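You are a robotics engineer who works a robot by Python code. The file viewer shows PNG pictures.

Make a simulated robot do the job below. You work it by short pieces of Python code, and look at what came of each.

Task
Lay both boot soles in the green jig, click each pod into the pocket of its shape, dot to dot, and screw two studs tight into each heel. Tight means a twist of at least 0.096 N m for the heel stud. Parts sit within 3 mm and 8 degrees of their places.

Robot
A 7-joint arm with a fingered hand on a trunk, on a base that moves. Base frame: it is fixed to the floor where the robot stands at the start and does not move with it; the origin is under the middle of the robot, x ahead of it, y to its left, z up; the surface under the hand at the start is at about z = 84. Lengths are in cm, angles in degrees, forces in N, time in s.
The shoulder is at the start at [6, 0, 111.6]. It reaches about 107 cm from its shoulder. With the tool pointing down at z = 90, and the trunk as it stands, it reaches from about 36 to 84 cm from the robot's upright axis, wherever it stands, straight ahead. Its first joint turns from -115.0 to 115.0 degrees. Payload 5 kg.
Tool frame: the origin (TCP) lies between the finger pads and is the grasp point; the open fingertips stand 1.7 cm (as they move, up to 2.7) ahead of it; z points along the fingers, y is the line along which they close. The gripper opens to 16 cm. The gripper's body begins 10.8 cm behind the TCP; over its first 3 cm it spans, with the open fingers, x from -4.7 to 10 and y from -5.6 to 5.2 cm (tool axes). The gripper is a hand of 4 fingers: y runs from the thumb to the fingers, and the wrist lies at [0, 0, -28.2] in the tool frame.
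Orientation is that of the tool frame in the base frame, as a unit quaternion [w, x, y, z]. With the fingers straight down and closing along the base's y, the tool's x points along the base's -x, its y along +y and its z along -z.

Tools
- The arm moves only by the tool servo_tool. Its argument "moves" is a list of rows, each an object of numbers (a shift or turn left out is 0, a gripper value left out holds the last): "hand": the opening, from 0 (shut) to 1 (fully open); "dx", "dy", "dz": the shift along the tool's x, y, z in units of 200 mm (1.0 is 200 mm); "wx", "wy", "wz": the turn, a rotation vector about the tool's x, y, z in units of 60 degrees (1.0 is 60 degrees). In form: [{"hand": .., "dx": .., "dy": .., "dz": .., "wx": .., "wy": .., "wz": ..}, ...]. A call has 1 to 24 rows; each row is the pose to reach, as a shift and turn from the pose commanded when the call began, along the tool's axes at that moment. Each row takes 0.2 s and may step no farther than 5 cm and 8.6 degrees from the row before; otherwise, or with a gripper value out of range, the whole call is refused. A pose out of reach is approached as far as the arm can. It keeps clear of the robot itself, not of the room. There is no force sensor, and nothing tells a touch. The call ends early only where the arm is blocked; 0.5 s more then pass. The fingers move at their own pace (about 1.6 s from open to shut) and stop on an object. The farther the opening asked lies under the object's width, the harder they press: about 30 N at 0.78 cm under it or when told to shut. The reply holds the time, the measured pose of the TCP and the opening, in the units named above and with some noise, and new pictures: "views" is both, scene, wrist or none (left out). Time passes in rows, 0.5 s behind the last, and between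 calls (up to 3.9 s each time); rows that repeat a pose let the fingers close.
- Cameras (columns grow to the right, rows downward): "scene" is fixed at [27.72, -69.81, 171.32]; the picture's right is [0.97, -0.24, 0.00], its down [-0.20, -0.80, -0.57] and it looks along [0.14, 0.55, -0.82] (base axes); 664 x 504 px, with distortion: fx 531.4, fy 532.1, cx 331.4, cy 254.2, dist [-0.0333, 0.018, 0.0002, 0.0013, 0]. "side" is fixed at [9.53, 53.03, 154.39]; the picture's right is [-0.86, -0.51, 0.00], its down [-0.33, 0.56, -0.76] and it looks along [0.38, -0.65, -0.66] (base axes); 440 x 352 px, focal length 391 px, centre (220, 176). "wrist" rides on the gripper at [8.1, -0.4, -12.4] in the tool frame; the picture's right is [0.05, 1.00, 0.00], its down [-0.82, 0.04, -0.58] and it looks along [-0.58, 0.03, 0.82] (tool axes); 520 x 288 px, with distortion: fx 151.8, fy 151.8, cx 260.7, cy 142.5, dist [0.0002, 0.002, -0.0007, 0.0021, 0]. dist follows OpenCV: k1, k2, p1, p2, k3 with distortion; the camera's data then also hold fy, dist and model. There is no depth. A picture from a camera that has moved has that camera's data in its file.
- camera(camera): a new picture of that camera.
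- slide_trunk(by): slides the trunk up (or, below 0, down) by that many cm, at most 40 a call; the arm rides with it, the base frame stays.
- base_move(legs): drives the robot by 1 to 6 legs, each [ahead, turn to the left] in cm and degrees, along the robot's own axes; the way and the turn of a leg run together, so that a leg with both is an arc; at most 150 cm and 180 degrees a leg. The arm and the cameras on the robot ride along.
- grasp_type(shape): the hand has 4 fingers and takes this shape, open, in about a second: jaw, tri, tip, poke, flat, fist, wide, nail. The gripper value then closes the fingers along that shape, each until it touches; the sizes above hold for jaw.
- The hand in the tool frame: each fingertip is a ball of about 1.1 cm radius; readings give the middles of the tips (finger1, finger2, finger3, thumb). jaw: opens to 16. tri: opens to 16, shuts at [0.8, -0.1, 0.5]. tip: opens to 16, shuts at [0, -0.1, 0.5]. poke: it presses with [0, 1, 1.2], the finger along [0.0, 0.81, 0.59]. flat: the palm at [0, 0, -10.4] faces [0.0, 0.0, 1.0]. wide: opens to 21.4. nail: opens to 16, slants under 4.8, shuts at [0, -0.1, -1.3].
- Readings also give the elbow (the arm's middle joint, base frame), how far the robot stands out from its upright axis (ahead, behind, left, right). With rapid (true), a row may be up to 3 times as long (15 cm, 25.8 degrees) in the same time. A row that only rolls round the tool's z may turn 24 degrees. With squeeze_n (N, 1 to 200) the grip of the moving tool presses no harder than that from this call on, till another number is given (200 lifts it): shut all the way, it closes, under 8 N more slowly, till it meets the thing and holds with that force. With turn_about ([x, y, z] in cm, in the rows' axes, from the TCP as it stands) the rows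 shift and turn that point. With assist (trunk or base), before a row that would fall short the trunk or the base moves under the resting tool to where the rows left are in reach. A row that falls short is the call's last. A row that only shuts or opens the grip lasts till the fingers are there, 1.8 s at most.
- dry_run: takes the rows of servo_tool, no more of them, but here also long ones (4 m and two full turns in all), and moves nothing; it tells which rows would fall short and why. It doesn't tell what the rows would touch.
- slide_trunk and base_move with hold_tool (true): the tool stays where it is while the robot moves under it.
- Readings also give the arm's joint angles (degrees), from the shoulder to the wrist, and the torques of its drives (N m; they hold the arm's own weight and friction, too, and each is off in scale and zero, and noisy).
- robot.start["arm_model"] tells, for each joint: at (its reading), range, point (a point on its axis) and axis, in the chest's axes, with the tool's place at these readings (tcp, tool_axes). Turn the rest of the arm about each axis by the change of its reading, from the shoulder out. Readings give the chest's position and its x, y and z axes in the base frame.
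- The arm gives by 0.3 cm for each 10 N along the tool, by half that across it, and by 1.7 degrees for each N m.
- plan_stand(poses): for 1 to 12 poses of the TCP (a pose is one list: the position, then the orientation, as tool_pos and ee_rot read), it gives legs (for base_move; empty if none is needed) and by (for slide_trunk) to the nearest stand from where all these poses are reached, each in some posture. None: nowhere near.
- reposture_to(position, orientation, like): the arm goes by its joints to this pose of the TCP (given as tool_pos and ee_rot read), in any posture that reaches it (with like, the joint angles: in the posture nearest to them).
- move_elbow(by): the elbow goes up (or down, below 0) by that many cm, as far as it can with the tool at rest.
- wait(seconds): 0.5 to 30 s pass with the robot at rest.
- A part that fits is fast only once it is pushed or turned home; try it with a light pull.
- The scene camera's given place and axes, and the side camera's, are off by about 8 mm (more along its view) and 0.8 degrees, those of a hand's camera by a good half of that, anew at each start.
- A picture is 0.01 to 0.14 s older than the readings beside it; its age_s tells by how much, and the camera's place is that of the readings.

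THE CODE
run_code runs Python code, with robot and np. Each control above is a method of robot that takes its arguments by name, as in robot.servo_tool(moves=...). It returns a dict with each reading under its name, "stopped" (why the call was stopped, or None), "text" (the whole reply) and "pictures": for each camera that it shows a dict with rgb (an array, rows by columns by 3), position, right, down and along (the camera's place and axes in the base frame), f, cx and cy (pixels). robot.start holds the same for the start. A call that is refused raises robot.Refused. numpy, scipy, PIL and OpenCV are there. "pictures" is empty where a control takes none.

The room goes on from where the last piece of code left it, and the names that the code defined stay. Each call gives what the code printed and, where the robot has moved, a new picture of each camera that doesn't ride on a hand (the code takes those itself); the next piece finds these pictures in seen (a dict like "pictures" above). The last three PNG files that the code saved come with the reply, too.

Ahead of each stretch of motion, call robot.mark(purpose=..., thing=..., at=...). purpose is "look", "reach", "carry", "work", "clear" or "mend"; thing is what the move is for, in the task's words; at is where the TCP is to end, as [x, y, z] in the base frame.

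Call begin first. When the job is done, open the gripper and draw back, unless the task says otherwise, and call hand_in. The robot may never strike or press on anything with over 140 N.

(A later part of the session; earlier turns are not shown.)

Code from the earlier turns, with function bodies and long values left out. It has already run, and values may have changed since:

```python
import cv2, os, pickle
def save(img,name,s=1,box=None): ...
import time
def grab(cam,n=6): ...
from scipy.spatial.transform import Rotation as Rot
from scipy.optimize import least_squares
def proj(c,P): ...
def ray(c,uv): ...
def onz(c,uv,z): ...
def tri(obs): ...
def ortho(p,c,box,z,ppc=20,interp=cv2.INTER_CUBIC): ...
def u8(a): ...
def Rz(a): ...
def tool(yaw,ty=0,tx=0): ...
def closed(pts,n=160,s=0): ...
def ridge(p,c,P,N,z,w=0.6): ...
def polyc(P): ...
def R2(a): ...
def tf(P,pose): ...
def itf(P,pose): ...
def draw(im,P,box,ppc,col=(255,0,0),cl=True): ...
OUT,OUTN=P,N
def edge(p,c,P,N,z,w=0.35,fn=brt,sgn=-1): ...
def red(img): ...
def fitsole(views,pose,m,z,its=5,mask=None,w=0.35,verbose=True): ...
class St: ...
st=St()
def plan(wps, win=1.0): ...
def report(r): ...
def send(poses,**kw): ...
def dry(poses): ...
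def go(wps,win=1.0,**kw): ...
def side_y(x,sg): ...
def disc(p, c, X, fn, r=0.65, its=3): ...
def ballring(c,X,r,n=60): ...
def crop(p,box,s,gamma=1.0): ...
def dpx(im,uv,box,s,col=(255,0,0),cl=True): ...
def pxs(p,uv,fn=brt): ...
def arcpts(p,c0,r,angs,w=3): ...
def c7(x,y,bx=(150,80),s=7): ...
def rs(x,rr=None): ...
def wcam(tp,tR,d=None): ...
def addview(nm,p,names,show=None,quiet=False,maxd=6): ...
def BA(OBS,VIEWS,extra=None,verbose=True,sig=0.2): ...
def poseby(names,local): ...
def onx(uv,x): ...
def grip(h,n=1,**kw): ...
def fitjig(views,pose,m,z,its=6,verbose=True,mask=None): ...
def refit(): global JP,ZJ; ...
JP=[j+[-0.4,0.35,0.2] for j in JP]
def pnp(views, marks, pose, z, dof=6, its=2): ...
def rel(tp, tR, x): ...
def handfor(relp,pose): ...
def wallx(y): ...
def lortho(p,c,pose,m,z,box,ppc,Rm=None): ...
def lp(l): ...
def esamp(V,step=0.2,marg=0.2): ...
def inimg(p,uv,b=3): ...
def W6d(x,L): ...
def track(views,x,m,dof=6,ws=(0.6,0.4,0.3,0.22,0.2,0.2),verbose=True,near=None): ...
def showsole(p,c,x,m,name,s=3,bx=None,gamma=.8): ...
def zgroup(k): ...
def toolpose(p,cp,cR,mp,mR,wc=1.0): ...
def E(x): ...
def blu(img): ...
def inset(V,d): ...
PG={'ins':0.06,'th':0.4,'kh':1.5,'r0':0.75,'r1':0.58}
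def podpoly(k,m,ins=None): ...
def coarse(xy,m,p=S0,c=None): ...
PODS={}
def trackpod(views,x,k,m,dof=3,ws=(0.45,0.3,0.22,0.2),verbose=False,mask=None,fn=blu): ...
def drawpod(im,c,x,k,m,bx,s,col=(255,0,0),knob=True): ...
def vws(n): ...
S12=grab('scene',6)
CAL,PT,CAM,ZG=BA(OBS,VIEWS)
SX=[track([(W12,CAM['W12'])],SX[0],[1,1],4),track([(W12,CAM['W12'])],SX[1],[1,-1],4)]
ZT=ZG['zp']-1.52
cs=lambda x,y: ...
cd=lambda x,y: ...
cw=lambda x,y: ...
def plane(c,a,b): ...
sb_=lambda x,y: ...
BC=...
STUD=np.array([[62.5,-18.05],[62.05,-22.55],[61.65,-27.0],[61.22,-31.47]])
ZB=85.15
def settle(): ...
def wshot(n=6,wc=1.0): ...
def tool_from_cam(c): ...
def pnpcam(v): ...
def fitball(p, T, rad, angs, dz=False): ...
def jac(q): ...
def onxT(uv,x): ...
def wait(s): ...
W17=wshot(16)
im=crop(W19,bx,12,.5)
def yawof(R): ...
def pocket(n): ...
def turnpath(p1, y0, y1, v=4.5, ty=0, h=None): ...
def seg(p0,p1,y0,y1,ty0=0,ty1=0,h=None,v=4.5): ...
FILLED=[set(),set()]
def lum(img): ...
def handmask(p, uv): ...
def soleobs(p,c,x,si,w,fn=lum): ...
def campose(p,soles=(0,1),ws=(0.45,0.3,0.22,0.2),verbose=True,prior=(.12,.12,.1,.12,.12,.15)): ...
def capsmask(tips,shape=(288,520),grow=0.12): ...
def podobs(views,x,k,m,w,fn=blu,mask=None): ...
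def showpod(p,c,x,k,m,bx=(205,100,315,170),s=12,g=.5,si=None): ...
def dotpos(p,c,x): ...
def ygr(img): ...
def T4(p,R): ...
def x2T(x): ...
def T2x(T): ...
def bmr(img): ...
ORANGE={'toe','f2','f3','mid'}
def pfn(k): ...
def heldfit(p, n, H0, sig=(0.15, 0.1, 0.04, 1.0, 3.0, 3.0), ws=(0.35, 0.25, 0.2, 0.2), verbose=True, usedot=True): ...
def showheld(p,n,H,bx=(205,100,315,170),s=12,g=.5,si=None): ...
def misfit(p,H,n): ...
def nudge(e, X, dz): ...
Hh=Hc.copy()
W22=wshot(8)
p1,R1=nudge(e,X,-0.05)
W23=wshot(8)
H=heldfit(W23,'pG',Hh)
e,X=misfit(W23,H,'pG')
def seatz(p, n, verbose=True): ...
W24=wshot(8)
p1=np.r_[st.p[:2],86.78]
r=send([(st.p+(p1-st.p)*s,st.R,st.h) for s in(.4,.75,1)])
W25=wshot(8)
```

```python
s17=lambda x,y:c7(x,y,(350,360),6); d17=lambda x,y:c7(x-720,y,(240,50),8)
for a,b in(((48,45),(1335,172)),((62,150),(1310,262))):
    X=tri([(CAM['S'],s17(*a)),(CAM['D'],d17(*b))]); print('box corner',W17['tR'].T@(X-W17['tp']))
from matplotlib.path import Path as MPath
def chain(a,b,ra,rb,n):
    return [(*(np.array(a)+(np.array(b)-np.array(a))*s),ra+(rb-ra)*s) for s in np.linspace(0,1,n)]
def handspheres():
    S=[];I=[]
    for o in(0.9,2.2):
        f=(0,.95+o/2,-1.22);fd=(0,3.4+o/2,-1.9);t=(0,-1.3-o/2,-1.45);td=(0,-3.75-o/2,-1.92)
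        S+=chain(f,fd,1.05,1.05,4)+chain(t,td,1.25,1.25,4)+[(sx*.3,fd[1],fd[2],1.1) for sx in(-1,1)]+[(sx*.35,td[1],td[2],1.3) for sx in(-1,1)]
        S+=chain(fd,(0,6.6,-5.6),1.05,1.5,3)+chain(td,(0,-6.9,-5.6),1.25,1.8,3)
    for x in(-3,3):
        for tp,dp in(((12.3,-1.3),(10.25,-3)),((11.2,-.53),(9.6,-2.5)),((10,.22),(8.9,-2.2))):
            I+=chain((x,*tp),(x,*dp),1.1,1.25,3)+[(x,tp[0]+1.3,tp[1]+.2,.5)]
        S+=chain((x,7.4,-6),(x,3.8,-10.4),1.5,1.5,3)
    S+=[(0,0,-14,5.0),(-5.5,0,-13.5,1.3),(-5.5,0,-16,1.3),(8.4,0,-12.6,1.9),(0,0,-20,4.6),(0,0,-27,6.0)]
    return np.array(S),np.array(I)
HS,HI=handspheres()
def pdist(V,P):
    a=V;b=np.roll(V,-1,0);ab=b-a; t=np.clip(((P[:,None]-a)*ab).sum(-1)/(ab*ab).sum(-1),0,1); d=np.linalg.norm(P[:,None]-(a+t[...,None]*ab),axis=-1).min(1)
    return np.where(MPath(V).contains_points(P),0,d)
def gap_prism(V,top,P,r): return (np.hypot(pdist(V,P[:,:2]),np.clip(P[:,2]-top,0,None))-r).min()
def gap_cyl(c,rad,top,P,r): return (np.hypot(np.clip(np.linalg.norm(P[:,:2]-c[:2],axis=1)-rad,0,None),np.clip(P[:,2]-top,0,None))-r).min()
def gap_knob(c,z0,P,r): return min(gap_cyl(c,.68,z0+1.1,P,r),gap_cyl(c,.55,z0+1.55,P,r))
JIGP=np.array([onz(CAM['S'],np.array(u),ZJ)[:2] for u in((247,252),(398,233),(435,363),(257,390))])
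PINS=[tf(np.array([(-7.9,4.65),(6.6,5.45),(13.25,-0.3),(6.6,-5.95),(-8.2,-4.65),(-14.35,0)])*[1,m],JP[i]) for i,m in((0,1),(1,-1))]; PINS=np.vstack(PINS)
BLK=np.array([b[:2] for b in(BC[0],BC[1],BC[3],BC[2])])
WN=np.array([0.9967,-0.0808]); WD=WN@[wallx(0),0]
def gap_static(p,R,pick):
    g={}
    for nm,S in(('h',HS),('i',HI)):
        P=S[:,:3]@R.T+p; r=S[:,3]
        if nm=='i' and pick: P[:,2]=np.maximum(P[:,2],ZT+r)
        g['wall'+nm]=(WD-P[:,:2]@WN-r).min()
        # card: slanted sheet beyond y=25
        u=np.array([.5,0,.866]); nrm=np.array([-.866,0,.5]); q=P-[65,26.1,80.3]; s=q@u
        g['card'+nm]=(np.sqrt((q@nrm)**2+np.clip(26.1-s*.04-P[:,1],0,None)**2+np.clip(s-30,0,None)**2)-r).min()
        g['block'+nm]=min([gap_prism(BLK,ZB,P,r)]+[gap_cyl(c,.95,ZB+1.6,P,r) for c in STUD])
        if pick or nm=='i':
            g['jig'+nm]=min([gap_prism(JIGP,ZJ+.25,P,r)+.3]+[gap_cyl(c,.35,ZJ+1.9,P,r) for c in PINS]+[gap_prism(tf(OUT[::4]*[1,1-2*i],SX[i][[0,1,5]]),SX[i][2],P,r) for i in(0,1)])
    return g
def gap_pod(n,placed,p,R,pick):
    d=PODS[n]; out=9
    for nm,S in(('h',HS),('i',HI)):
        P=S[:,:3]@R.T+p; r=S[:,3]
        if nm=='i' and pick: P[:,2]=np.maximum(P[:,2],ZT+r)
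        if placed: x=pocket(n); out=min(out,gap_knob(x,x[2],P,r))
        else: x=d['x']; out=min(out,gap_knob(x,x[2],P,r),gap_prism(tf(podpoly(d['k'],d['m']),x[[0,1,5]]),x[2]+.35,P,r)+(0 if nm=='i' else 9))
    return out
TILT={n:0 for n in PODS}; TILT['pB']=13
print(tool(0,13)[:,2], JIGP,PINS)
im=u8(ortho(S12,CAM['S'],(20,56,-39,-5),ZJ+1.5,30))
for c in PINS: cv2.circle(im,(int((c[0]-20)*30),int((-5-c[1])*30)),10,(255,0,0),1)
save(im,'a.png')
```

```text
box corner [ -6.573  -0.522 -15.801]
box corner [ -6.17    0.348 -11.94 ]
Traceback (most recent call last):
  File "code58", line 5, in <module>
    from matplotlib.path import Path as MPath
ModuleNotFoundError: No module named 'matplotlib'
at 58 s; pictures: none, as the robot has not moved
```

```python
def chain(a,b,ra,rb,n):
    return [(*(np.array(a)+(np.array(b)-np.array(a))*s),ra+(rb-ra)*s) for s in np.linspace(0,1,n)]
def handspheres():
    S=[];I=[]
    for o in(0.9,2.2):
        f=(0,.95+o/2,-1.22);fd=(0,3.4+o/2,-1.9);t=(0,-1.3-o/2,-1.45);td=(0,-3.75-o/2,-1.92)
        S+=chain(f,fd,1.05,1.05,4)+chain(t,td,1.25,1.25,4)+[(sx*.3,fd[1],fd[2],1.1) for sx in(-1,1)]+[(sx*.35,td[1],td[2],1.3) for sx in(-1,1)]
        S+=chain(fd,(0,6.6,-5.6),1.05,1.5,3)+chain(td,(0,-6.9,-5.6),1.25,1.8,3)
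    for x in(-3,3):
        for tp,dp in(((12.3,-1.3),(10.25,-3)),((11.2,-.53),(9.6,-2.5)),((10,.22),(8.9,-2.2))):
            I+=chain((x,*tp),(x,*dp),1.1,1.25,3)+[(x,tp[0]+1.3,tp[1]+.2,.5)]
        S+=chain((x,7.4,-6),(x,3.8,-10.4),1.5,1.5,3)
    S+=[(0,0,-14,5.0),(-5.6,0,-12.7,1.2),(-5.6,0,-15.2,1.2),(8.4,0,-12.6,1.9),(0,0,-20,4.6),(0,0,-27,6.0)]
    return np.array(S),np.array(I)
HS,HI=handspheres()
def pdist(V,P):
    a=V;b=np.roll(V,-1,0);ab=b-a; t=np.clip(((P[:,None]-a)*ab).sum(-1)/(ab*ab).sum(-1),0,1); d=np.linalg.norm(P[:,None]-(a+t[...,None]*ab),axis=-1).min(1)
    y=P[:,1:2];x=P[:,0:1]; ins=(((a[:,1]>y)!=(b[:,1]>y))&(x<a[:,0]+(y-a[:,1])*ab[:,0]/(ab[:,1]+1e-12))).sum(1)%2==1
    return np.where(ins,0,d)
def gap_prism(V,top,P,r): return (np.hypot(pdist(V,P[:,:2]),np.clip(P[:,2]-top,0,None))-r).min()
def gap_cyl(c,rad,top,P,r): return (np.hypot(np.clip(np.linalg.norm(P[:,:2]-c[:2],axis=1)-rad,0,None),np.clip(P[:,2]-top,0,None))-r).min()
def gap_knob(c,z0,P,r): return min(gap_cyl(c,.68,z0+1.1,P,r),gap_cyl(c,.55,z0+1.55,P,r))
JIGP=np.array([onz(CAM['S'],np.array(u),ZJ)[:2] for u in((247,252),(398,233),(435,363),(257,390))])
PINS=np.vstack([tf(np.array([(-7.9,4.65),(6.6,5.45),(13.25,-0.3),(6.6,-5.95),(-8.2,-4.65),(-14.35,0)])*[1,m],JP[i]) for i,m in((0,1),(1,-1))])
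BLK=np.array([b[:2] for b in(BC[0],BC[1],BC[3],BC[2])])
WN=np.array([0.9967,-0.0808]); WD=WN@[wallx(0),0]
def gap_static(p,R,pick):
    g={}
    for nm,S in(('h',HS),('i',HI)):
        P=S[:,:3]@R.T+p; r=S[:,3]
        if nm=='i' and pick: P[:,2]=np.maximum(P[:,2],ZT+r)
        g['wall'+nm]=(WD-P[:,:2]@WN-r).min()
        u=np.array([.5,0,.866]); nrm=np.array([-.866,0,.5]); q=P-[65,26.1,80.3]; s=q@u
        g['card'+nm]=(np.sqrt((q@nrm)**2+np.clip(26.1-s*.04-P[:,1],0,None)**2+np.clip(s-30,0,None)**2)-r).min()
        g['block'+nm]=min([gap_prism(BLK,ZB,P,r)]+[gap_cyl(c,.95,ZB+1.6,P,r) for c in STUD])
        if pick or nm=='i':
            g['jig'+nm]=min([gap_prism(JIGP,ZJ+.25,P,r)+.3]+[gap_cyl(c,.35,ZJ+1.9,P,r) for c in PINS]+[gap_prism(tf(OUT[::4]*[1,1-2*i],SX[i][[0,1,5]]),SX[i][2],P,r) for i in(0,1)])
    return g
def gap_pod(n,placed,p,R,pick):
    d=PODS[n]; out=9
    for nm,S in(('h',HS),('i',HI)):
        P=S[:,:3]@R.T+p; r=S[:,3]
        if nm=='i' and pick: P[:,2]=np.maximum(P[:,2],ZT+r)
        if placed: x=pocket(n); out=min(out,gap_knob(x,x[2],P,r))
        else: x=d['x']; out=min(out,gap_knob(x,x[2],P,r),gap_prism(tf(podpoly(d['k'],d['m']),x[[0,1,5]]),x[2]+.35,P,r)+(0 if nm=='i' else 9))
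    return out
TILT={n:0 for n in PODS}; TILT['pB']=-13
print(tool(0,-13)[:,2], JIGP)
im=u8(ortho(S12,CAM['S'],(20,56,-39,-5),ZJ+1.5,30))
for c in PINS: cv2.circle(im,(int((c[0]-20)*30),int((-5-c[1])*30)),10,(255,0,0),1)
save(im,'a.png')
YS=np.arange(0,360,3); NM=[n for n in PODS if n!='pG']; ALL=list(PODS)
DL={n:(pocket(n)[5]-PODS[n]['x'][5]+180)%360-180 for n in PODS}
def tcpfor(x,R): return x[:3]+[0,0,1.62]-R@[0,-0.1,-1.2]
GS={};GP={}
for n in NM:
    a=[];b=[];A=[];B=[]
    for y in YS:
        Rk=tool(y-DL[n],TILT[n]); Rp=tool(y,TILT[n]); pk_=tcpfor(PODS[n]['x'],Rk); pp=tcpfor(pocket(n),Rp)
        a.append(min(gap_static(pk_,Rk,True).values())); b.append(min(gap_static(pp,Rp,False).values()))
        A.append([[9 if o==n else gap_pod(o,pl,pk_,Rk,True) for pl in(0,1)] for o in ALL]); B.append([[9 if o==n else gap_pod(o,pl,pp,Rp,False) for pl in(0,1)] for o in ALL])
    GS[n]=(np.array(a),np.array(b)); GP[n]=(np.array(A),np.array(B))
def rng(ok):
    s=[];i=0
    while i<len(ok):
        if ok[i]:
            j=i
            while j+1<len(ok) and ok[j+1]: j+=1
            s.append((int(YS[i]),int(YS[j]))); i=j
        i+=1
    return s
for n in NM: print(n,PODS[n]['k'],round(DL[n]),'pick ok (as place yaw)',rng(GS[n][0]>.4),'place ok',rng(GS[n][1]>.4),'both',rng(np.minimum(*GS[n])>.4))
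```

```text
[ 0.225  0.    -0.974] [[ 24.565  -5.953]
 [ 55.11   -8.741]
 [ 52.824 -37.17 ]
 [ 22.069 -34.625]]
pA toe 20 pick ok (as place yaw) [(75, 234), (339, 357)] place ok [(0, 24), (213, 216), (300, 357)] both [(213, 216), (339, 357)]
pB f2 92 pick ok (as place yaw) [(96, 114)] place ok [] both []
pC f3 28 pick ok (as place yaw) [(0, 126), (276, 357)] place ok [(0, 48), (216, 357)] both [(0, 48), (276, 357)]
pD f1 137 pick ok (as place yaw) [(0, 213)] place ok [(0, 45), (288, 357)] both [(0, 45)]
pE heel -136 pick ok (as place yaw) [(117, 321)] place ok [(0, 144), (312, 357)] both [(117, 144), (312, 321)]
pF f4 -111 pick ok (as place yaw) [(0, 51), (78, 192), (348, 357)] place ok [(0, 15), (231, 357)] both [(0, 15), (348, 357)]
qa mid 141 pick ok (as place yaw) [(0, 357)] place ok [(126, 210)] both [(126, 210)]
qb heel -141 pick ok (as place yaw) [(0, 0), (87, 357)] place ok [(27, 219)] both [(87, 219)]
qc toe 168 pick ok (as place yaw) [(15, 18), (27, 264)] place ok [(147, 216), (315, 318)] both [(147, 216)]
qd f1 107 pick ok (as place yaw) [(72, 108), (273, 276), (291, 312)] place ok [(126, 243)] both []
qe f4 -165 pick ok (as place yaw) [(27, 120), (276, 354)] place ok [(156, 300)] both [(276, 300)]
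qf f3 -124 pick ok (as place yaw) [(0, 147), (315, 357)] place ok [(123, 315)] both [(123, 147), (315, 315)]
qg f2 -144 pick ok (as place yaw) [(0, 138), (258, 357)] place ok [(153, 174), (189, 195)] both []
at 58 s; pictures: a.png
```

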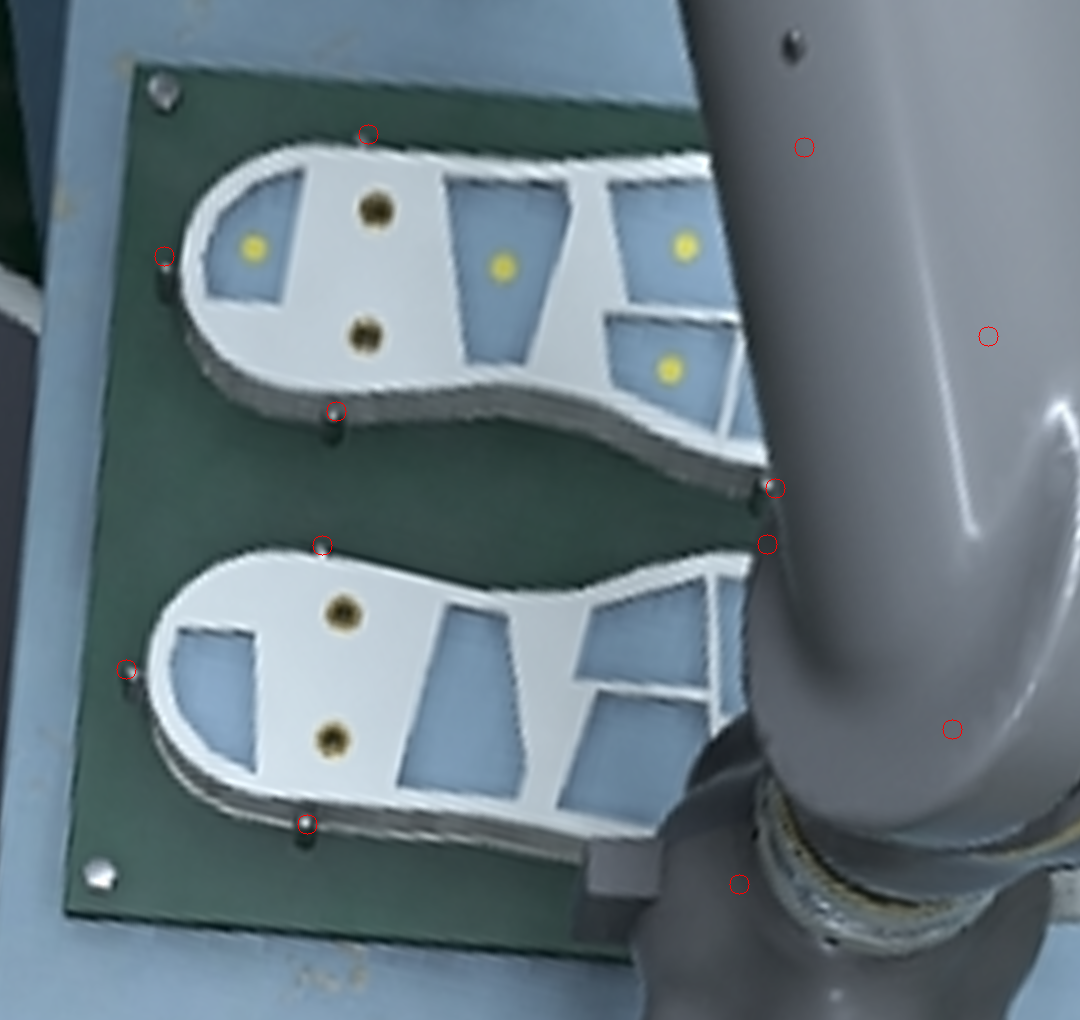

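```python
for cp,cR,r in st.log[13:]: print(r['time'],r['shape'],r['grip_width'],r['fingertips'],r['joint torques'])
```

```text
29.6 jaw 9.66 [[3.01, 5.89, 0.6], [0.01, 5.79, 0.56], [-2.99, 5.93, 0.62], [0.05, -6.1, 0.4]] [-0.35, -24.62, -4.87, -10.61, 0.07, -0.1, 0.16]
30.5 tip 15.95 [[2.96, 12.37, -1.41], [0.04, 9.04, 0.66], [-3.03, 12.29, -1.44], [-0.02, -9.02, 0.48]] [-0.03, -24.24, -4.73, -10.67, -0.05, -0.14, 0.09]
32.4 tip 7.04 [[2.98, 12.27, -1.35], [-0.02, 3.82, 0.62], [-2.94, 12.32, -1.29], [-0.03, -5.59, 0.46]] [-0.39, -25.74, -4.85, -9.73, 0.07, -0.18, 0.15]
34.4 tip 2.67 [[2.93, 12.49, -1.57], [0.04, 2.25, 0.52], [-3.01, 12.47, -1.54], [-0.06, -2.67, 0.37]] [0.39, -21.62, -3.85, -8.32, -0.04, -0.45, 0.08]
34.8 tip 2.67 [[2.93, 12.49, -1.57], [0.04, 2.25, 0.52], [-3.01, 12.47, -1.54], [-0.06, -2.67, 0.37]] [-0.26, -24.4, -4.96, -8.53, -0.11, -0.26, 0.16]
35.5 tip 1.52 [[2.93, 12.49, -1.57], [-0.06, 1.68, 0.67], [-3.01, 12.47, -1.54], [0.06, -2.01, 0.35]] [0.91, -23.65, -5.05, -9.28, -0.21, -0.58, 0.07]
36.5 tip 0.74 [[3.06, 11.84, -0.98], [0.0, 1.52, 0.52], [-3.08, 11.66, -0.77], [0.1, -1.51, 0.37]] [0.36, -23.26, -5.1, -8.89, -0.09, -0.59, 0.13]
37.8 tip 0.0 [[3.04, 12.26, -1.39], [-0.02, 0.95, 0.7], [-3.01, 12.4, -1.44], [0.07, -1.05, 0.46]] [0.09, -24.86, -4.78, -10.17, -0.08, -0.02, 0.11]
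38.9 tip 2.25 [[3.0, 12.22, -1.21], [0.02, 2.21, 0.7], [-3.02, 12.31, -1.26], [-0.03, -2.4, 0.39]] [0.38, -24.38, -4.82, -10.66, -0.04, -0.02, 0.1]
39.8 nail 15.96 [[3.07, 11.91, -0.99], [0.02, 8.91, 0.64], [-3.02, 12.31, -1.26], [-0.06, -9.09, 0.51]] [0.09, -24.96, -4.85, -10.37, -0.03, -0.1, 0.13]
42.7 nail 2.39 [[2.99, 12.02, -1.05], [0.01, 1.81, -1.32], [-3.02, 12.1, -1.28], [-0.08, -2.45, -1.49]] [0.04, -24.88, -4.81, -10.27, -0.01, -0.05, 0.08]
44.4 nail 2.33 [[2.93, 12.38, -1.5], [0.03, 2.28, -1.17], [-3.02, 12.1, -1.28], [0.0, -2.5, -1.43]] [-0.07, -26.36, -4.9, -9.13, 0.07, -0.19, 0.13]
44.9 nail 2.38 [[2.93, 12.38, -1.5], [-0.03, 2.19, -1.27], [-3.02, 12.1, -1.28], [0.0, -2.5, -1.43]] [0.73, -24.13, -4.45, -8.94, -0.06, -0.14, 0.08]
45.6 nail 1.28 [[2.93, 12.38, -1.5], [-0.02, 1.48, -1.18], [-3.03, 12.15, -1.18], [0.02, -1.93, -1.36]] [0.08, -24.26, -4.56, -8.73, -0.07, -0.12, 0.09]
46.6 nail 0.94 [[2.96, 11.18, -0.53], [0.0, 1.43, -1.18], [-2.96, 11.41, -0.56], [-0.01, -1.84, -1.5]] [-0.73, -24.22, -4.06, -7.59, 0.2, 0.48, 0.13]
47.9 nail 0.93 [[3.03, 10.01, 0.22], [0.0, 1.43, -1.18], [-3.0, 10.58, 0.09], [0.12, -1.77, -1.39]] [-0.36, -26.04, -5.09, -9.75, -0.11, 0.0, 0.11]
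53.2 nail 0.93 [[3.03, 10.01, 0.22], [0.0, 1.43, -1.18], [-3.0, 10.58, 0.09], [0.12, -1.77, -1.39]] [0.48, -12.49, -0.35, -8.76, 0.12, 0.14, 0.07]
54.1 nail 0.93 [[3.03, 10.01, 0.22], [0.0, 1.43, -1.18], [-3.0, 10.58, 0.09], [0.12, -1.77, -1.39]] [0.57, -13.61, 0.14, -7.77, 0.13, -0.01, 0.07]
55.2 nail 0.93 [[3.03, 10.01, 0.22], [0.0, 1.43, -1.18], [-3.0, 10.58, 0.09], [0.12, -1.77, -1.39]] [-0.19, -14.78, 0.01, -6.65, 0.02, 0.0, 0.13]
56.1 nail 1.0 [[3.03, 10.01, 0.22], [-0.07, 1.4, -1.32], [-3.0, 10.58, 0.09], [-0.02, -1.78, -1.53]] [-0.3, -11.58, -0.37, -5.53, -0.07, 0.02, 0.12]
56.7 nail 1.27 [[3.03, 10.01, 0.22], [0.1, 1.45, -1.38], [-3.0, 10.58, 0.09], [0.0, -1.7, -1.57]] [0.46, -7.77, -0.95, -3.73, -0.14, -0.45, 0.14]
57.8 nail 0.89 [[3.03, 10.01, 0.22], [0.04, 1.27, -1.15], [-3.0, 10.58, 0.09], [0.08, -1.82, -1.54]] [0.01, -14.17, 0.07, -7.5, 0.02, -0.02, 0.13]
at 58 s; pictures: none, as the robot has not moved
```

```python
p1=st.p+[0,0,-0.3]
r=send([(p1,st.R,st.h)]*4,squeeze_n=14); print(r['fingertips'],r['joint torques'])
```

```text
t 59.0 cmd [ 36.94 -13.88  86.48] err [-0.11 -0.06 -0.04] [-0.11  0.    0.16] w 0.79 q [  32.   14.    8.  140.  -12.   30. -115.] stopped None
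[[2.99, 9.51, 0.4], [0.04, 1.27, -1.15], [-2.98, 10.43, 0.12], [-0.1, -1.68, -1.5]] [0.12, -13.7, 0.07, -6.72, 0.03, -0.09, 0.13]
at 59 s; pictures: scene, side
```

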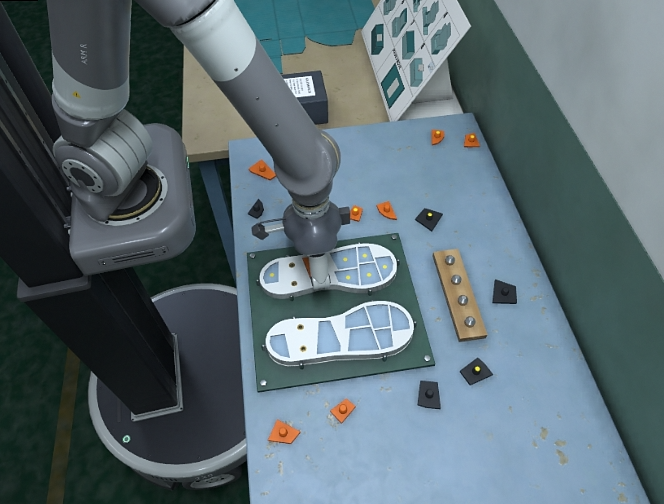

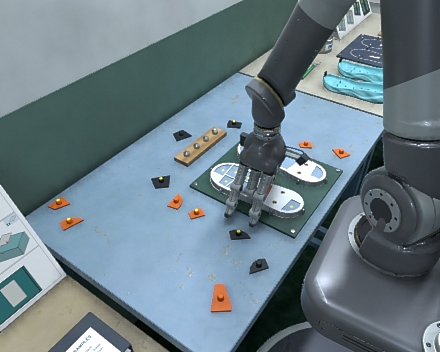

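```python
robot.mark(purpose='clear',thing='dotted orange midfoot pod',at=[*st.p[:2],91])
r=robot.servo_tool(moves=[{'hand':0.8/16}]*4,squeeze_n=200); st.h=0.8/16; report(r); print(r['fingertips'],r['joint torques'])
```

```text
t 60.0 cmd [ 36.94 -13.88  86.48] err [-0.11 -0.06 -0.06] [-0.11  0.    0.16] w 0.91 q [  32.   14.    8.  140.  -12.   30. -115.] stopped None
[[2.99, 9.51, 0.4], [0.04, 1.41, -1.2], [-3.03, 10.34, 0.02], [-0.01, -1.84, -1.49]] [0.06, -13.55, 0.05, -6.45, 0.03, -0.04, 0.13]
at 60 s; pictures: scene, side
```

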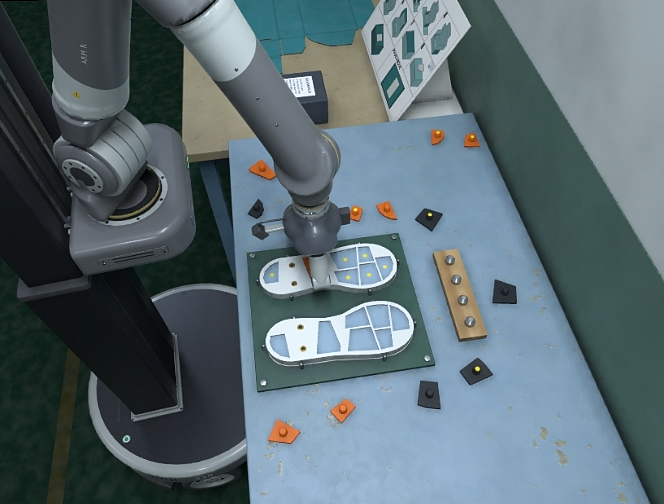

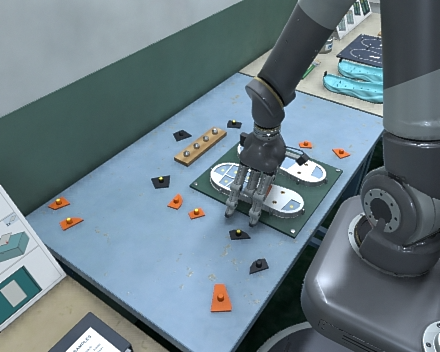

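```python
print(tool(0,0,5)@[0,10,0])
TXS=[0,3,6]
def handR(y,n,tx): return tool(y,TILT[n],-tx)
print(handR(0,'pA',5)@[0,10,0])
GS={};GP={}
t=time.time()
for n in NM:
  for tx in TXS:
    a=[];b=[];A=[];B=[]
    for y in YS:
        Rk=handR(y-DL[n],n,tx); Rp=handR(y,n,tx); pk_=tcpfor(PODS[n]['x'],Rk)+[0,0,tx*.015]; pp=tcpfor(pocket(n),Rp)+[0,0,tx*.015]
        a.append(min(gap_static(pk_,Rk,True).values())); b.append(min(gap_static(pp,Rp,False).values()))
        near=lambda o,pl,p:np.linalg.norm((pocket(o) if pl else PODS[o]['x'])[:2]-p[:2])<20
        A.append([[9 if o==n or not near(o,pl,pk_) else gap_pod(o,pl,pk_,Rk,True) for pl in(0,1)] for o in ALL]); B.append([[9 if o==n or not near(o,pl,pp) else gap_pod(o,pl,pp,Rp,False) for pl in(0,1)] for o in ALL])
    GS[n,tx]=(np.array(a),np.array(b)); GP[n,tx]=(np.array(A),np.array(B))
print(time.time()-t)
for n in NM: print(n,PODS[n]['k'],round(DL[n]),[rng(np.minimum(*GS[n,tx])>.2) for tx in TXS])
```

```text
[ 0.     9.962 -0.872]
[0.    9.962 0.872]
62.47131276130676
pA toe 20 [[(210, 222), (336, 357)], [(210, 225), (234, 234), (336, 357)], [(207, 234), (336, 357)]]
pB f2 92 [[], [], [(90, 96)]]
pC f3 28 [[(0, 51), (276, 357)], [(0, 51), (273, 357)], [(0, 51), (273, 357)]]
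pD f1 137 [[(0, 45)], [(0, 45), (357, 357)], [(0, 48), (141, 150), (357, 357)]]
pE heel -136 [[(117, 147), (309, 321)], [(117, 147), (309, 321)], [(114, 150), (219, 219), (306, 324)]]
pF f4 -111 [[(0, 18), (345, 357)], [(0, 18), (345, 357)], [(0, 24), (345, 357)]]
qa mid 141 [[(123, 210)], [(120, 210)], [(117, 213)]]
qb heel -141 [[(84, 219)], [(78, 222)], [(72, 222), (312, 312)]]
qc toe 168 [[(144, 219)], [(144, 231), (249, 252)], [(141, 234), (246, 255)]]
qd f1 107 [[], [], []]
qe f4 -165 [[(276, 300)], [(150, 150), (276, 300)], [(147, 153), (276, 303)]]
qf f3 -124 [[(120, 147), (315, 318)], [(120, 147), (315, 321)], [(117, 147), (315, 324)]]
qg f2 -144 [[], [(282, 285)], [(279, 285)]]
at 60 s; pictures: none, as the robot has not moved
```

```python
import random,functools
def q7est(p,yaw,back=0): return -92-yaw+1.2*np.degrees(np.arctan2(p[1],p[0]+back-6))
@functools.lru_cache(None)
def options(n,placed):
    idx=np.array([1 if (o in placed or o=='pG') else 0 for o in ALL]); ar=np.arange(len(ALL)); out=[]
    gpl=None
    for tx,ct in zip(TXS,(0,6,14)):
        gk=np.minimum(GS[n,tx][0],GP[n,tx][0][:,ar,idx].min(1)); gp=np.minimum(GS[n,tx][1],GP[n,tx][1][:,ar,idx].min(1))
        if tx==0: gpl=gp
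        g=np.minimum(gk,gp)
        for i in np.where(g>0.15)[0]:
            for yp in(YS[i],YS[i]-360):
                if abs(q7est(pocket(n),yp))>165: continue
                for yk in(yp-DL[n]-360,yp-DL[n],yp-DL[n]+360):
                    if abs(q7est(PODS[n]['x'],yk))>160: continue
                    dist=np.linalg.norm(pocket(n)[:2]-PODS[n]['x'][:2])
                    out.append((yk,yp,tx,g[i],max(dist/4.5,abs(yk-yp)/8.3)+ct+40*max(0,0.6-g[i])))
    if not out or min(o[4] for o in out)>60:
        for i in np.where(gpl>0.15)[0]:
            for yp in(YS[i],YS[i]-360):
                if abs(q7est(pocket(n),yp))<=165: out.append((yp-DL[n],yp,-1,gpl[i],75+40*max(0,0.6-gpl[i])))
    return np.array(out).reshape(-1,5)
def evalorder(order,start=((36.9,-13.9),-2.6),done=frozenset(),full=False):
    pos,y0=start; ys=np.array([y0]); cs_=np.zeros(1); placed=frozenset(done); hist=[]; pen=0
    for n in order:
        O=options(n,placed); placed=placed|{n}
        if not len(O): O=np.array([[-90,-90,-9,0,500]])
        d=np.linalg.norm(PODS[n]['x'][:2]-pos)/4.5; C=cs_[:,None]+np.maximum(d,np.abs(ys[:,None]-O[:,0])/8.3)+0.2*np.abs(ys[:,None]-O[:,0])/8.3; k=C.argmin(0); cs_=C.min(0)+O[:,4]; ys=O[:,1]; hist.append((O,k)); pos=pocket(n)[:2]
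    # the near pods need the base moved back, the far ones do not
    near=[order.index(n) for n in('pE','qa','qb') if n in order]; far=[order.index(n) for n in('pA','pB','qd') if n in order]
    if near and far and min(near)<max(far): pen=100
    if not full: return cs_.min()+pen
    i=cs_.argmin(); res=[]
    for n,(O,k) in zip(order[::-1],hist[::-1]): res.append((n,PODS[n]['k'],O[i].round(2).tolist())); i=k[i]
    return cs_.min()+pen,res[::-1]
_pk={n:pocket(n) for n in PODS}; _pocket=pocket; pocket=lambda n:_pk[n]
def search(names,T=40,**kw):
    best=(1e9,None); t=time.time()
    while time.time()-t<T:
        o=list(names); random.shuffle(o); c=evalorder(o,**kw)
        for it in range(1500):
            o2=o[:]; o2.insert(random.randrange(len(o)),o2.pop(random.randrange(len(o)))); c2=evalorder(o2,**kw)
            if c2<c or random.random()<np.exp((c-c2)/(12*(1-it/1500)+.3)): o,c=o2,c2
            if c<best[0]: best=(c,o[:])
    return best
b=search(NM); c,res=evalorder(b[1],full=True); pocket=_pocket; print(c)
for x in res: print(x)
```

```text
439.3603084149069
('pC', 'f3', [-24.91, 3.0, 0.0, 1.68, 3.36])
('pB', 'f2', [1.21, -267.0, 6.0, 0.25, 60.36])
('qg', 'f2', [-291.24, -75.0, 6.0, 0.6, 40.05])
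('qf', 'f3', [-94.91, -219.0, 0.0, 0.68, 14.95])
('qe', 'f4', [-254.72, -60.0, 0.0, 0.38, 32.16])
('pA', 'toe', [-29.24, -9.0, 0.0, 1.01, 8.97])
('qc', 'toe', [-2.62, -195.0, 0.0, 0.73, 23.18])
('qd', 'f1', [-181.97, -75.0, 6.0, 0.18, 43.59])
('pD', 'f1', [-106.89, 30.0, 0.0, 0.6, 16.49])
('qa', 'mid', [6.36, -213.0, 0.0, 0.61, 26.43])
('pF', 'f4', [-231.13, 18.0, 3.0, 0.29, 48.33])
('qb', 'heel', [-18.47, -159.0, 0.0, 0.74, 16.93])
('pE', 'heel', [-104.35, -240.0, 0.0, 1.0, 16.34])
at 60 s; pictures: none, as the robot has not moved
```

```python
st.p=st.p+[-0.11,0.10,0]; st.ty=0; st.tx=0
FILLED[0].add('mid'); DONE={'pG'}
LBL={'heel':'heel','mid':'midfoot','f1':'rear outer forefoot','f2':'rear inner forefoot','f3':'front outer forefoot','f4':'front inner forefoot','toe':'toe'}
def label(n): d=PODS[n]; return ('dotted ' if d['m']==1 else 'plain ')+('orange ' if d['k'] in ORANGE else 'black ')+LBL[d['k']]+' pod'
OPEN=2.1/16; ZS=90.0
def HR(y,ty,tx): return tool(y,ty,-tx)
def seg(p0,p1,y1,ty1=0,tx1=0,h=None,v=4.5):
    y0,ty0,tx0=st.yaw,st.ty,st.tx; n=max(1,int(np.ceil(abs(y1-y0)/60))); p0=np.asarray(p0,float); p1=np.asarray(p1,float)
    return [(p0+(p1-p0)*s,HR(y0+(y1-y0)*s,ty0+(ty1-ty0)*s,tx0+(tx1-tx0)*s),h,v) for s in np.arange(1,n+1)/n]
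def plan(wps,win=1.0,vang=8.3):
    K=20; p,R,h=st.p,st.R,st.h; Ps=[p];Qs=[Rot.from_matrix(R).as_quat()];Hs=[h]
    for w in wps:
        p1=np.array(w[0],float); R1=R if w[1] is None else w[1]; h1=h if len(w)<3 or w[2] is None else w[2]; v=w[3] if len(w)>3 else 4.5
        rv=Rot.from_matrix(R.T@R1).as_rotvec(); n=max(np.linalg.norm(p1-p)/v,np.degrees(np.linalg.norm(rv))/vang,0.05); m=int(np.ceil(n*K))
        for i in range(1,m+1):
            s=i/m; Ps.append(p+(p1-p)*s); q=(Rot.from_matrix(R)*Rot.from_rotvec(rv*s)).as_quat(); Qs.append(q if q@Qs[-1]>0 else -q); Hs.append(h+(h1-h)*s)
        p,R,h=p1,R1,h1
    A=np.c_[Ps,Qs,Hs]; w=max(int(win*K),1); A=np.vstack([np.tile(A[0],(w,1)),A,np.tile(A[-1],(w,1))])
    c=np.cumsum(np.vstack([np.zeros(8),A]),0); A=(c[w+1:]-c[:-w-1])/(w+1)
    n=int(np.ceil((len(A)-1)/K)); t=np.linspace(0,len(A)-1,n+1)[1:]
    B=np.array([np.interp(t,np.arange(len(A)),A[:,j]) for j in range(8)]).T
    return [(b[:3],Rot.from_quat(b[3:7]).as_matrix(),float(np.clip(b[7],0,1))) for b in B]
def go(wps,win=1.0,test=False,**kw):
    ps=plan(wps,win)
    if len(ps)>24:      # a long turn: turn a little faster so that it flows in one call
        for va in np.arange(9,19.1,.5):
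            p2=plan(wps,win,va)
            if len(p2)<=24: ps=p2; kw['rapid']=True; break
    t=dry(ps)
    if test: print(len(ps),kw,t); return ps
    if 'every row' not in t: print(t); raise RuntimeError('reach')
    return send(ps,**kw)
GRIPPT=np.array([0,-0.1,-1.2])
def release():
    r=robot.servo_tool(moves=[{'hand':OPEN}]*2,squeeze_n=30); st.h=OPEN; report(r); print(r['fingertips'])
def approach(n,yaw,ty=0,tx=0,via=(),zs=None,test=False):
    d=PODS[n]; R=HR(yaw,ty,tx); hv=d['x'][:3]+[0,0,1.62+2.2]-R@GRIPPT; zs=zs or ZS
    if not test: robot.mark(purpose='reach',thing=label(n),at=[float(a) for a in hv-[0,0,2.2]])
    p0=np.r_[st.p[:2],max(zs,st.p[2])]
    r=go([(p0,None,None,1.8)]+seg(p0,np.r_[hv[:2],zs],yaw,ty,tx)+[(hv,None,None,1.8)],test=test)
    if test: return r
    st.yaw,st.ty,st.tx=yaw,ty,tx; st.n=n
    return lookpod(n)
def lookpod(n):
    d=PODS[n]; w=wshot(6); w['hm']=capsmask(st.r['fingertips']); campose(w)
    x=trackpod([(w,w['c'])],d['x'],d['k'],d['m'],3,verbose=True,fn=blu); print('was',d['x'][[0,1,5]]); st.x=x; st.w=w
    st.dv=x[:3]+[0,0,1.62]-(w['tp']+w['tR']@GRIPPT); print('to grip',st.dv,'tips',st.r['fingertips'])
    save(showpod(w,w['c'],x,d['k'],d['m'],(190,80,330,180),7,.6),'a.png'); return w
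release()
w=approach('pC',-25)
```

```text
t 61.3 cmd [ 36.83 -13.78  86.48] err [ 0.05 -0.17 -0.02] [-0.11  0.    0.16] w 1.87 q [  32.   14.    8.  140.  -12.   30. -115.] stopped None
[[3.04, 11.59, -0.82], [0.08, 1.4, -1.62], [-3.0, 11.68, -0.67], [0.0, -1.67, -1.76]]
t 63.8 cmd [48.15 -1.07 86.53] err [0.07 0.1  0.1 ] [ 0.09 -0.14 -0.07] w 2.12 q [ 10.  22.  10. 126. -17.  37. -70.] stopped None
cam [ 0.233  0.137  0.053  0.089 -0.185  0.217  0.016] n 470 mad 0.12 tcp [48.243 -0.918 86.563] -cmd [0.1  0.15 0.04]
pod [ 48.193  -1.066  83.906   0.      0.    327.333] mad 0.12 70
was [ 48.104  -1.16  327.464]
to grip [-0.006 -0.056 -2.237] tips [[2.96, 12.49, -1.44], [-0.07, 2.01, -1.21], [-3.02, 12.48, -1.47], [0.01, -2.34, -1.37]]
at 64 s; pictures: scene, side, a.png
```

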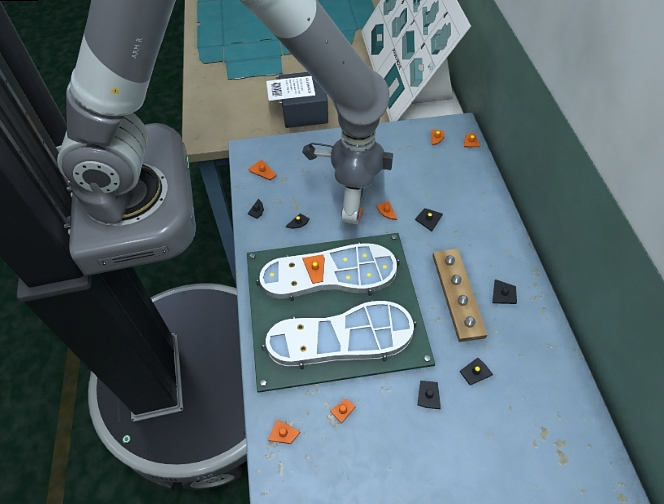

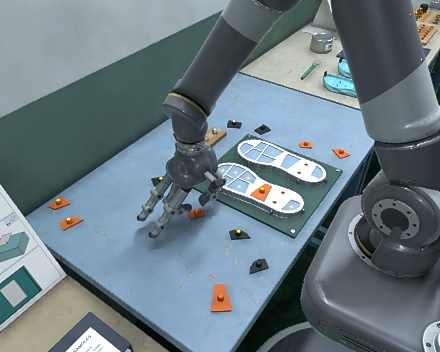

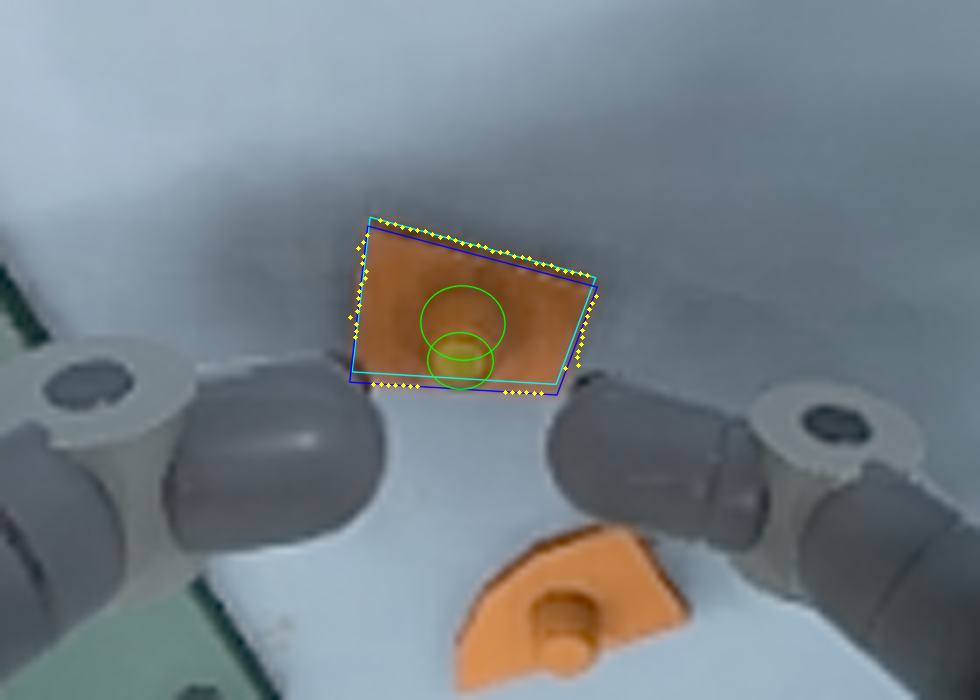

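```python
def down(extra=0.08):
    p1=st.p+st.dv-[0,0,extra]; r=go([(np.r_[p1[:2],p1[2]+1.4],None,None,0.9),(p1,None,None,0.8)],win=0.6); print(r['joint torques']); return r
def inhand(n):
    d=PODS[n]; w=wshot(6); w['hm']=capsmask(st.r['fingertips']); campose(w)
    x=trackpod([(w,w['c'])],st.x,d['k'],d['m'],3,verbose=True,fn=blu); H=np.linalg.inv(T4(w['tp'],w['tR']))@x2T(x); st.x=x; st.H=H; st.w=w
    print('in hand',H[:3,3]); save(showpod(w,w['c'],x,d['k'],d['m'],(205,100,315,170),9,.5),'a.png'); return w
r=down()
r=robot.servo_tool(moves=[{'hand':0.85/16}]*6,squeeze_n=200); st.h=0.85/16; report(r); print(r['fingertips'],r['joint torques'])
w=inhand('pC')
```

```text
t 65.0 cmd [48.14 -1.13 84.21] err [0.14 0.04 0.06] [ 0.09 -0.14 -0.07] w 2.2 q [ 10.  25.   9. 126. -17.  33. -68.] stopped None
[-0.17, -17.13, 0.25, -6.77, 0.01, -0.11, 0.15]
t 66.7 cmd [48.14 -1.13 84.21] err [0.18 0.08 0.31] [ 0.91 -0.67 -0.07] w 0.86 q [ 11.  25.  10. 127. -16.  33. -69.] stopped None
[[3.03, 10.99, -0.23], [-0.01, 1.43, -1.25], [-3.02, 10.89, -0.14], [0.07, -1.76, -1.32]] [1.11, -17.01, -0.66, -5.13, -0.41, 0.29, 0.11]
cam [ 0.119  0.004  0.04   0.042 -0.117  0.236  0.016] n 398 mad 0.15 tcp [48.348 -0.951 84.411] -cmd [0.21 0.18 0.2 ]
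pod [ 48.419  -1.087  83.906   0.      0.    321.07 ] mad 0.31 29
in hand [-0.121 -0.102  0.503]
at 67 s; pictures: scene, side, a.png
```

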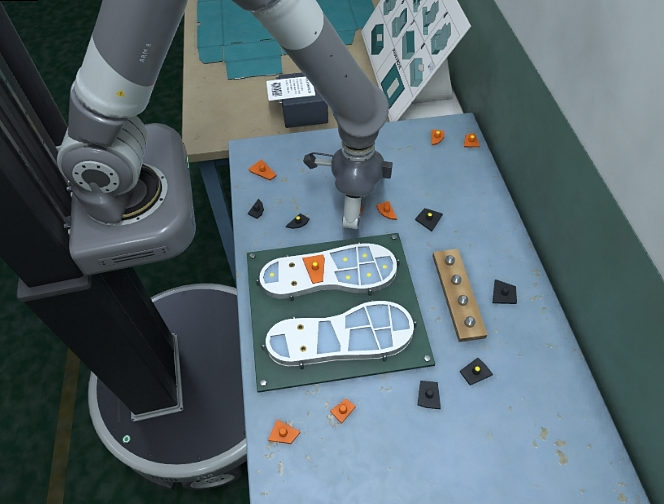

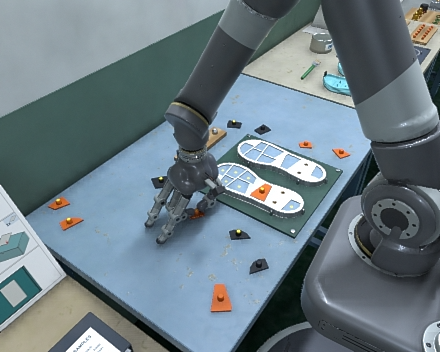

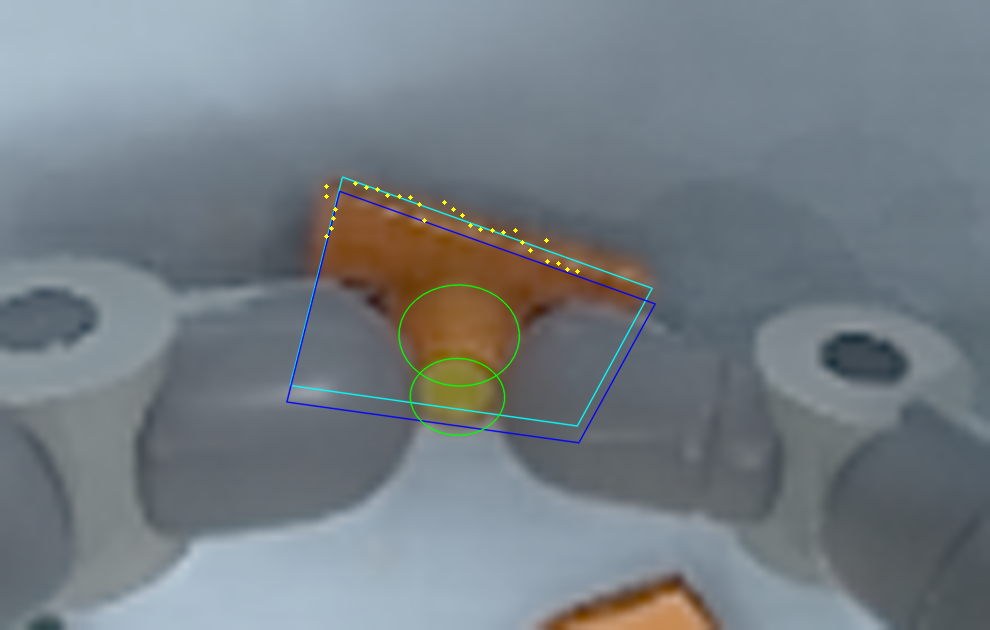

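```python
def nominalH(n,yaw,ty,tx,podyaw):
    R=HR(yaw,ty,tx); return T4(GRIPPT+R.T@[0,0,-1.60],R.T@Rz(podyaw))
def retrack(verbose=True):
    S=grab('scene',3); D=grab('side',3); out=[]
    for si in(0,1):
        x=SX[si].copy()
        for w in(0.35,0.25,0.2):
            ob=[(c,)+soleobs(p,c,x,si,w,red) for p,c in((S,CAM['S']),(D,CAM['D']))]
            def f(y):
                xx=x.copy(); xx[[0,1,5]]=y[:3]; return np.concatenate([((proj(c,W6d(xx,L))-u)*nn).sum(1)+y[3] for c,L,u,nn in ob if len(L)])
            s=least_squares(f,np.r_[x[[0,1,5]],0],loss='cauchy',f_scale=.2); x[[0,1,5]]=s.x[:3]
        if verbose: print('sole',si,x[[0,1,5]],'moved',(x-SX[si])[[0,1,5]].round(2),'vs jig',(x[[0,1,5]]-JP[si]).round(2),'n',len(s.fun),np.median(np.abs(s.fun)).round(2))
        out.append(x)
    return out,S,D
xs,S,D=retrack()
H0=nominalH('pC',st.yaw,0,0,327.3); st.H=heldfit(st.w,'pC',H0,(.15,.1,.06,2,3,3)); save(showheld(st.w,'pC',st.H,s=9),'a.png')
```

```text
sole 0 [ 39.639 -14.834  -4.781] moved [-0.05 -0.07 -0.15] vs jig [-0.14 -0.06  0.1 ] n 864 0.13
sole 1 [ 38.594 -28.399  -4.859] moved [ 0.03 -0.01  0.02] vs jig [ 0.08  0.12 -0.07] n 1011 0.15
held dev [ 0.07  0.    0.01  0.94 -2.58  0.65 -0.02] at [ 0.007 -0.122  0.411] mad 0.06 33 sd [0.05 0.02 0.06 1.37 1.95 0.84]
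at 67 s; pictures: a.png
```

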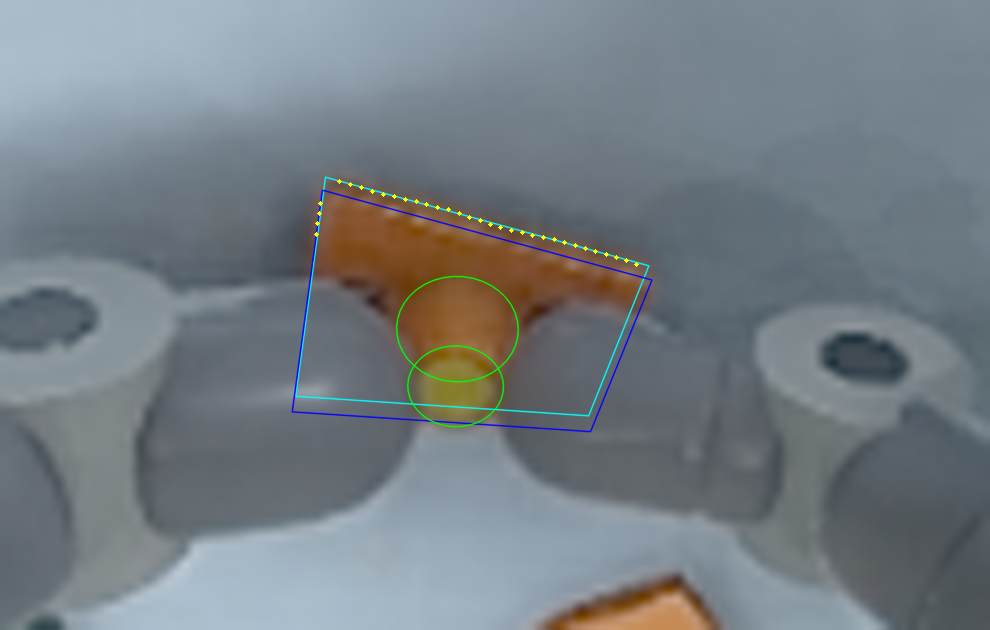

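```python
SX=xs
def podyaw(X): return np.degrees(np.arctan2(X[1,0]-X[0,1],X[0,0]+X[1,1]))
def carry(n,yaw,zs=None,hov=0.45,test=False,pre=()):
    pk=pocket(n); R=HR(yaw,st.ty,st.tx); yaw=yaw+(pk[5]-podyaw(R@st.H[:3,:3])+180)%360-180; R=HR(yaw,st.ty,st.tx)
    hv=pk[:3]+[0,0,0.37+hov]-R@st.H[:3,3]; zs=zs or 90.6
    if not test: robot.mark(purpose='carry',thing=label(n),at=[float(a) for a in hv-[0,0,0.37+hov]])
    wp=[(st.p+[0,0,1.0],None,None,0.8)]+list(pre); p0=np.r_[wp[-1][0][:2],zs]
    r=go(wp+[(p0,None,None,2.6)]+seg(p0,np.r_[hv[:2],zs],yaw,st.ty,st.tx)+[(hv+[0,0,1.2],None,None,2.0),(hv,None,None,0.9)],test=test)
    if test: return r
    st.yaw=yaw; print('yaw',round(yaw,1),r['fingertips'],r['joint torques']); st.tq0=np.array(r['joint torques'])
    return lookheld(n)
def lookheld(n,sig=(.1,.06,.04,1.5,2.5,2.0),name='a.png',update=True):
    si=0 if PODS[n]['m']==1 else 1
    w=wshot(8); w['hm']=capsmask(st.r['fingertips']); campose(w,(si,),prior=(.2,.2,.12,.12,.12,.3)); H=heldfit(w,n,st.H,sig); st.w=w
    if update: st.H=H
    st.e,st.X=misfit(w,H,n); st.lastT=T4(w['tp'],w['tR']); save(showheld(w,n,H,s=9,si=si),name); return w
w=carry('pC',3)
```

```text
t 69.4 cmd [ 46.76 -13.11  87.22] err [ 0.08 -0.05 -0.14] [-0.12  0.23 -0.25] w 0.86 q [  29.   22.   12.  125.  -19.   39. -114.] stopped None
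yaw 3.6 [[3.01, 11.83, -0.9], [-0.01, 1.43, -1.25], [-2.99, 11.92, -0.88], [0.02, -1.87, -1.43]] [-0.22, -18.72, 0.81, -7.89, 0.09, -0.01, 0.16]
cam [ 0.03  -0.084 -0.022  0.024  0.009  0.116 -0.037] n 222 mad 0.13 tcp [ 46.697 -13.134  87.186] -cmd [-0.06 -0.02 -0.04]
held dev [ 0.06  0.04  0.01 -0.86 -1.07  0.24 -0.06] at [ 0.04  -0.062  0.423] mad 0.08 35 sd [0.04 0.02 0.04 1.06 1.71 0.71]
to go [ 0.099 -0.038 -0.77   0.507] tilt [-3.5 -0.1]
at 69 s; pictures: scene, side, a.png
```

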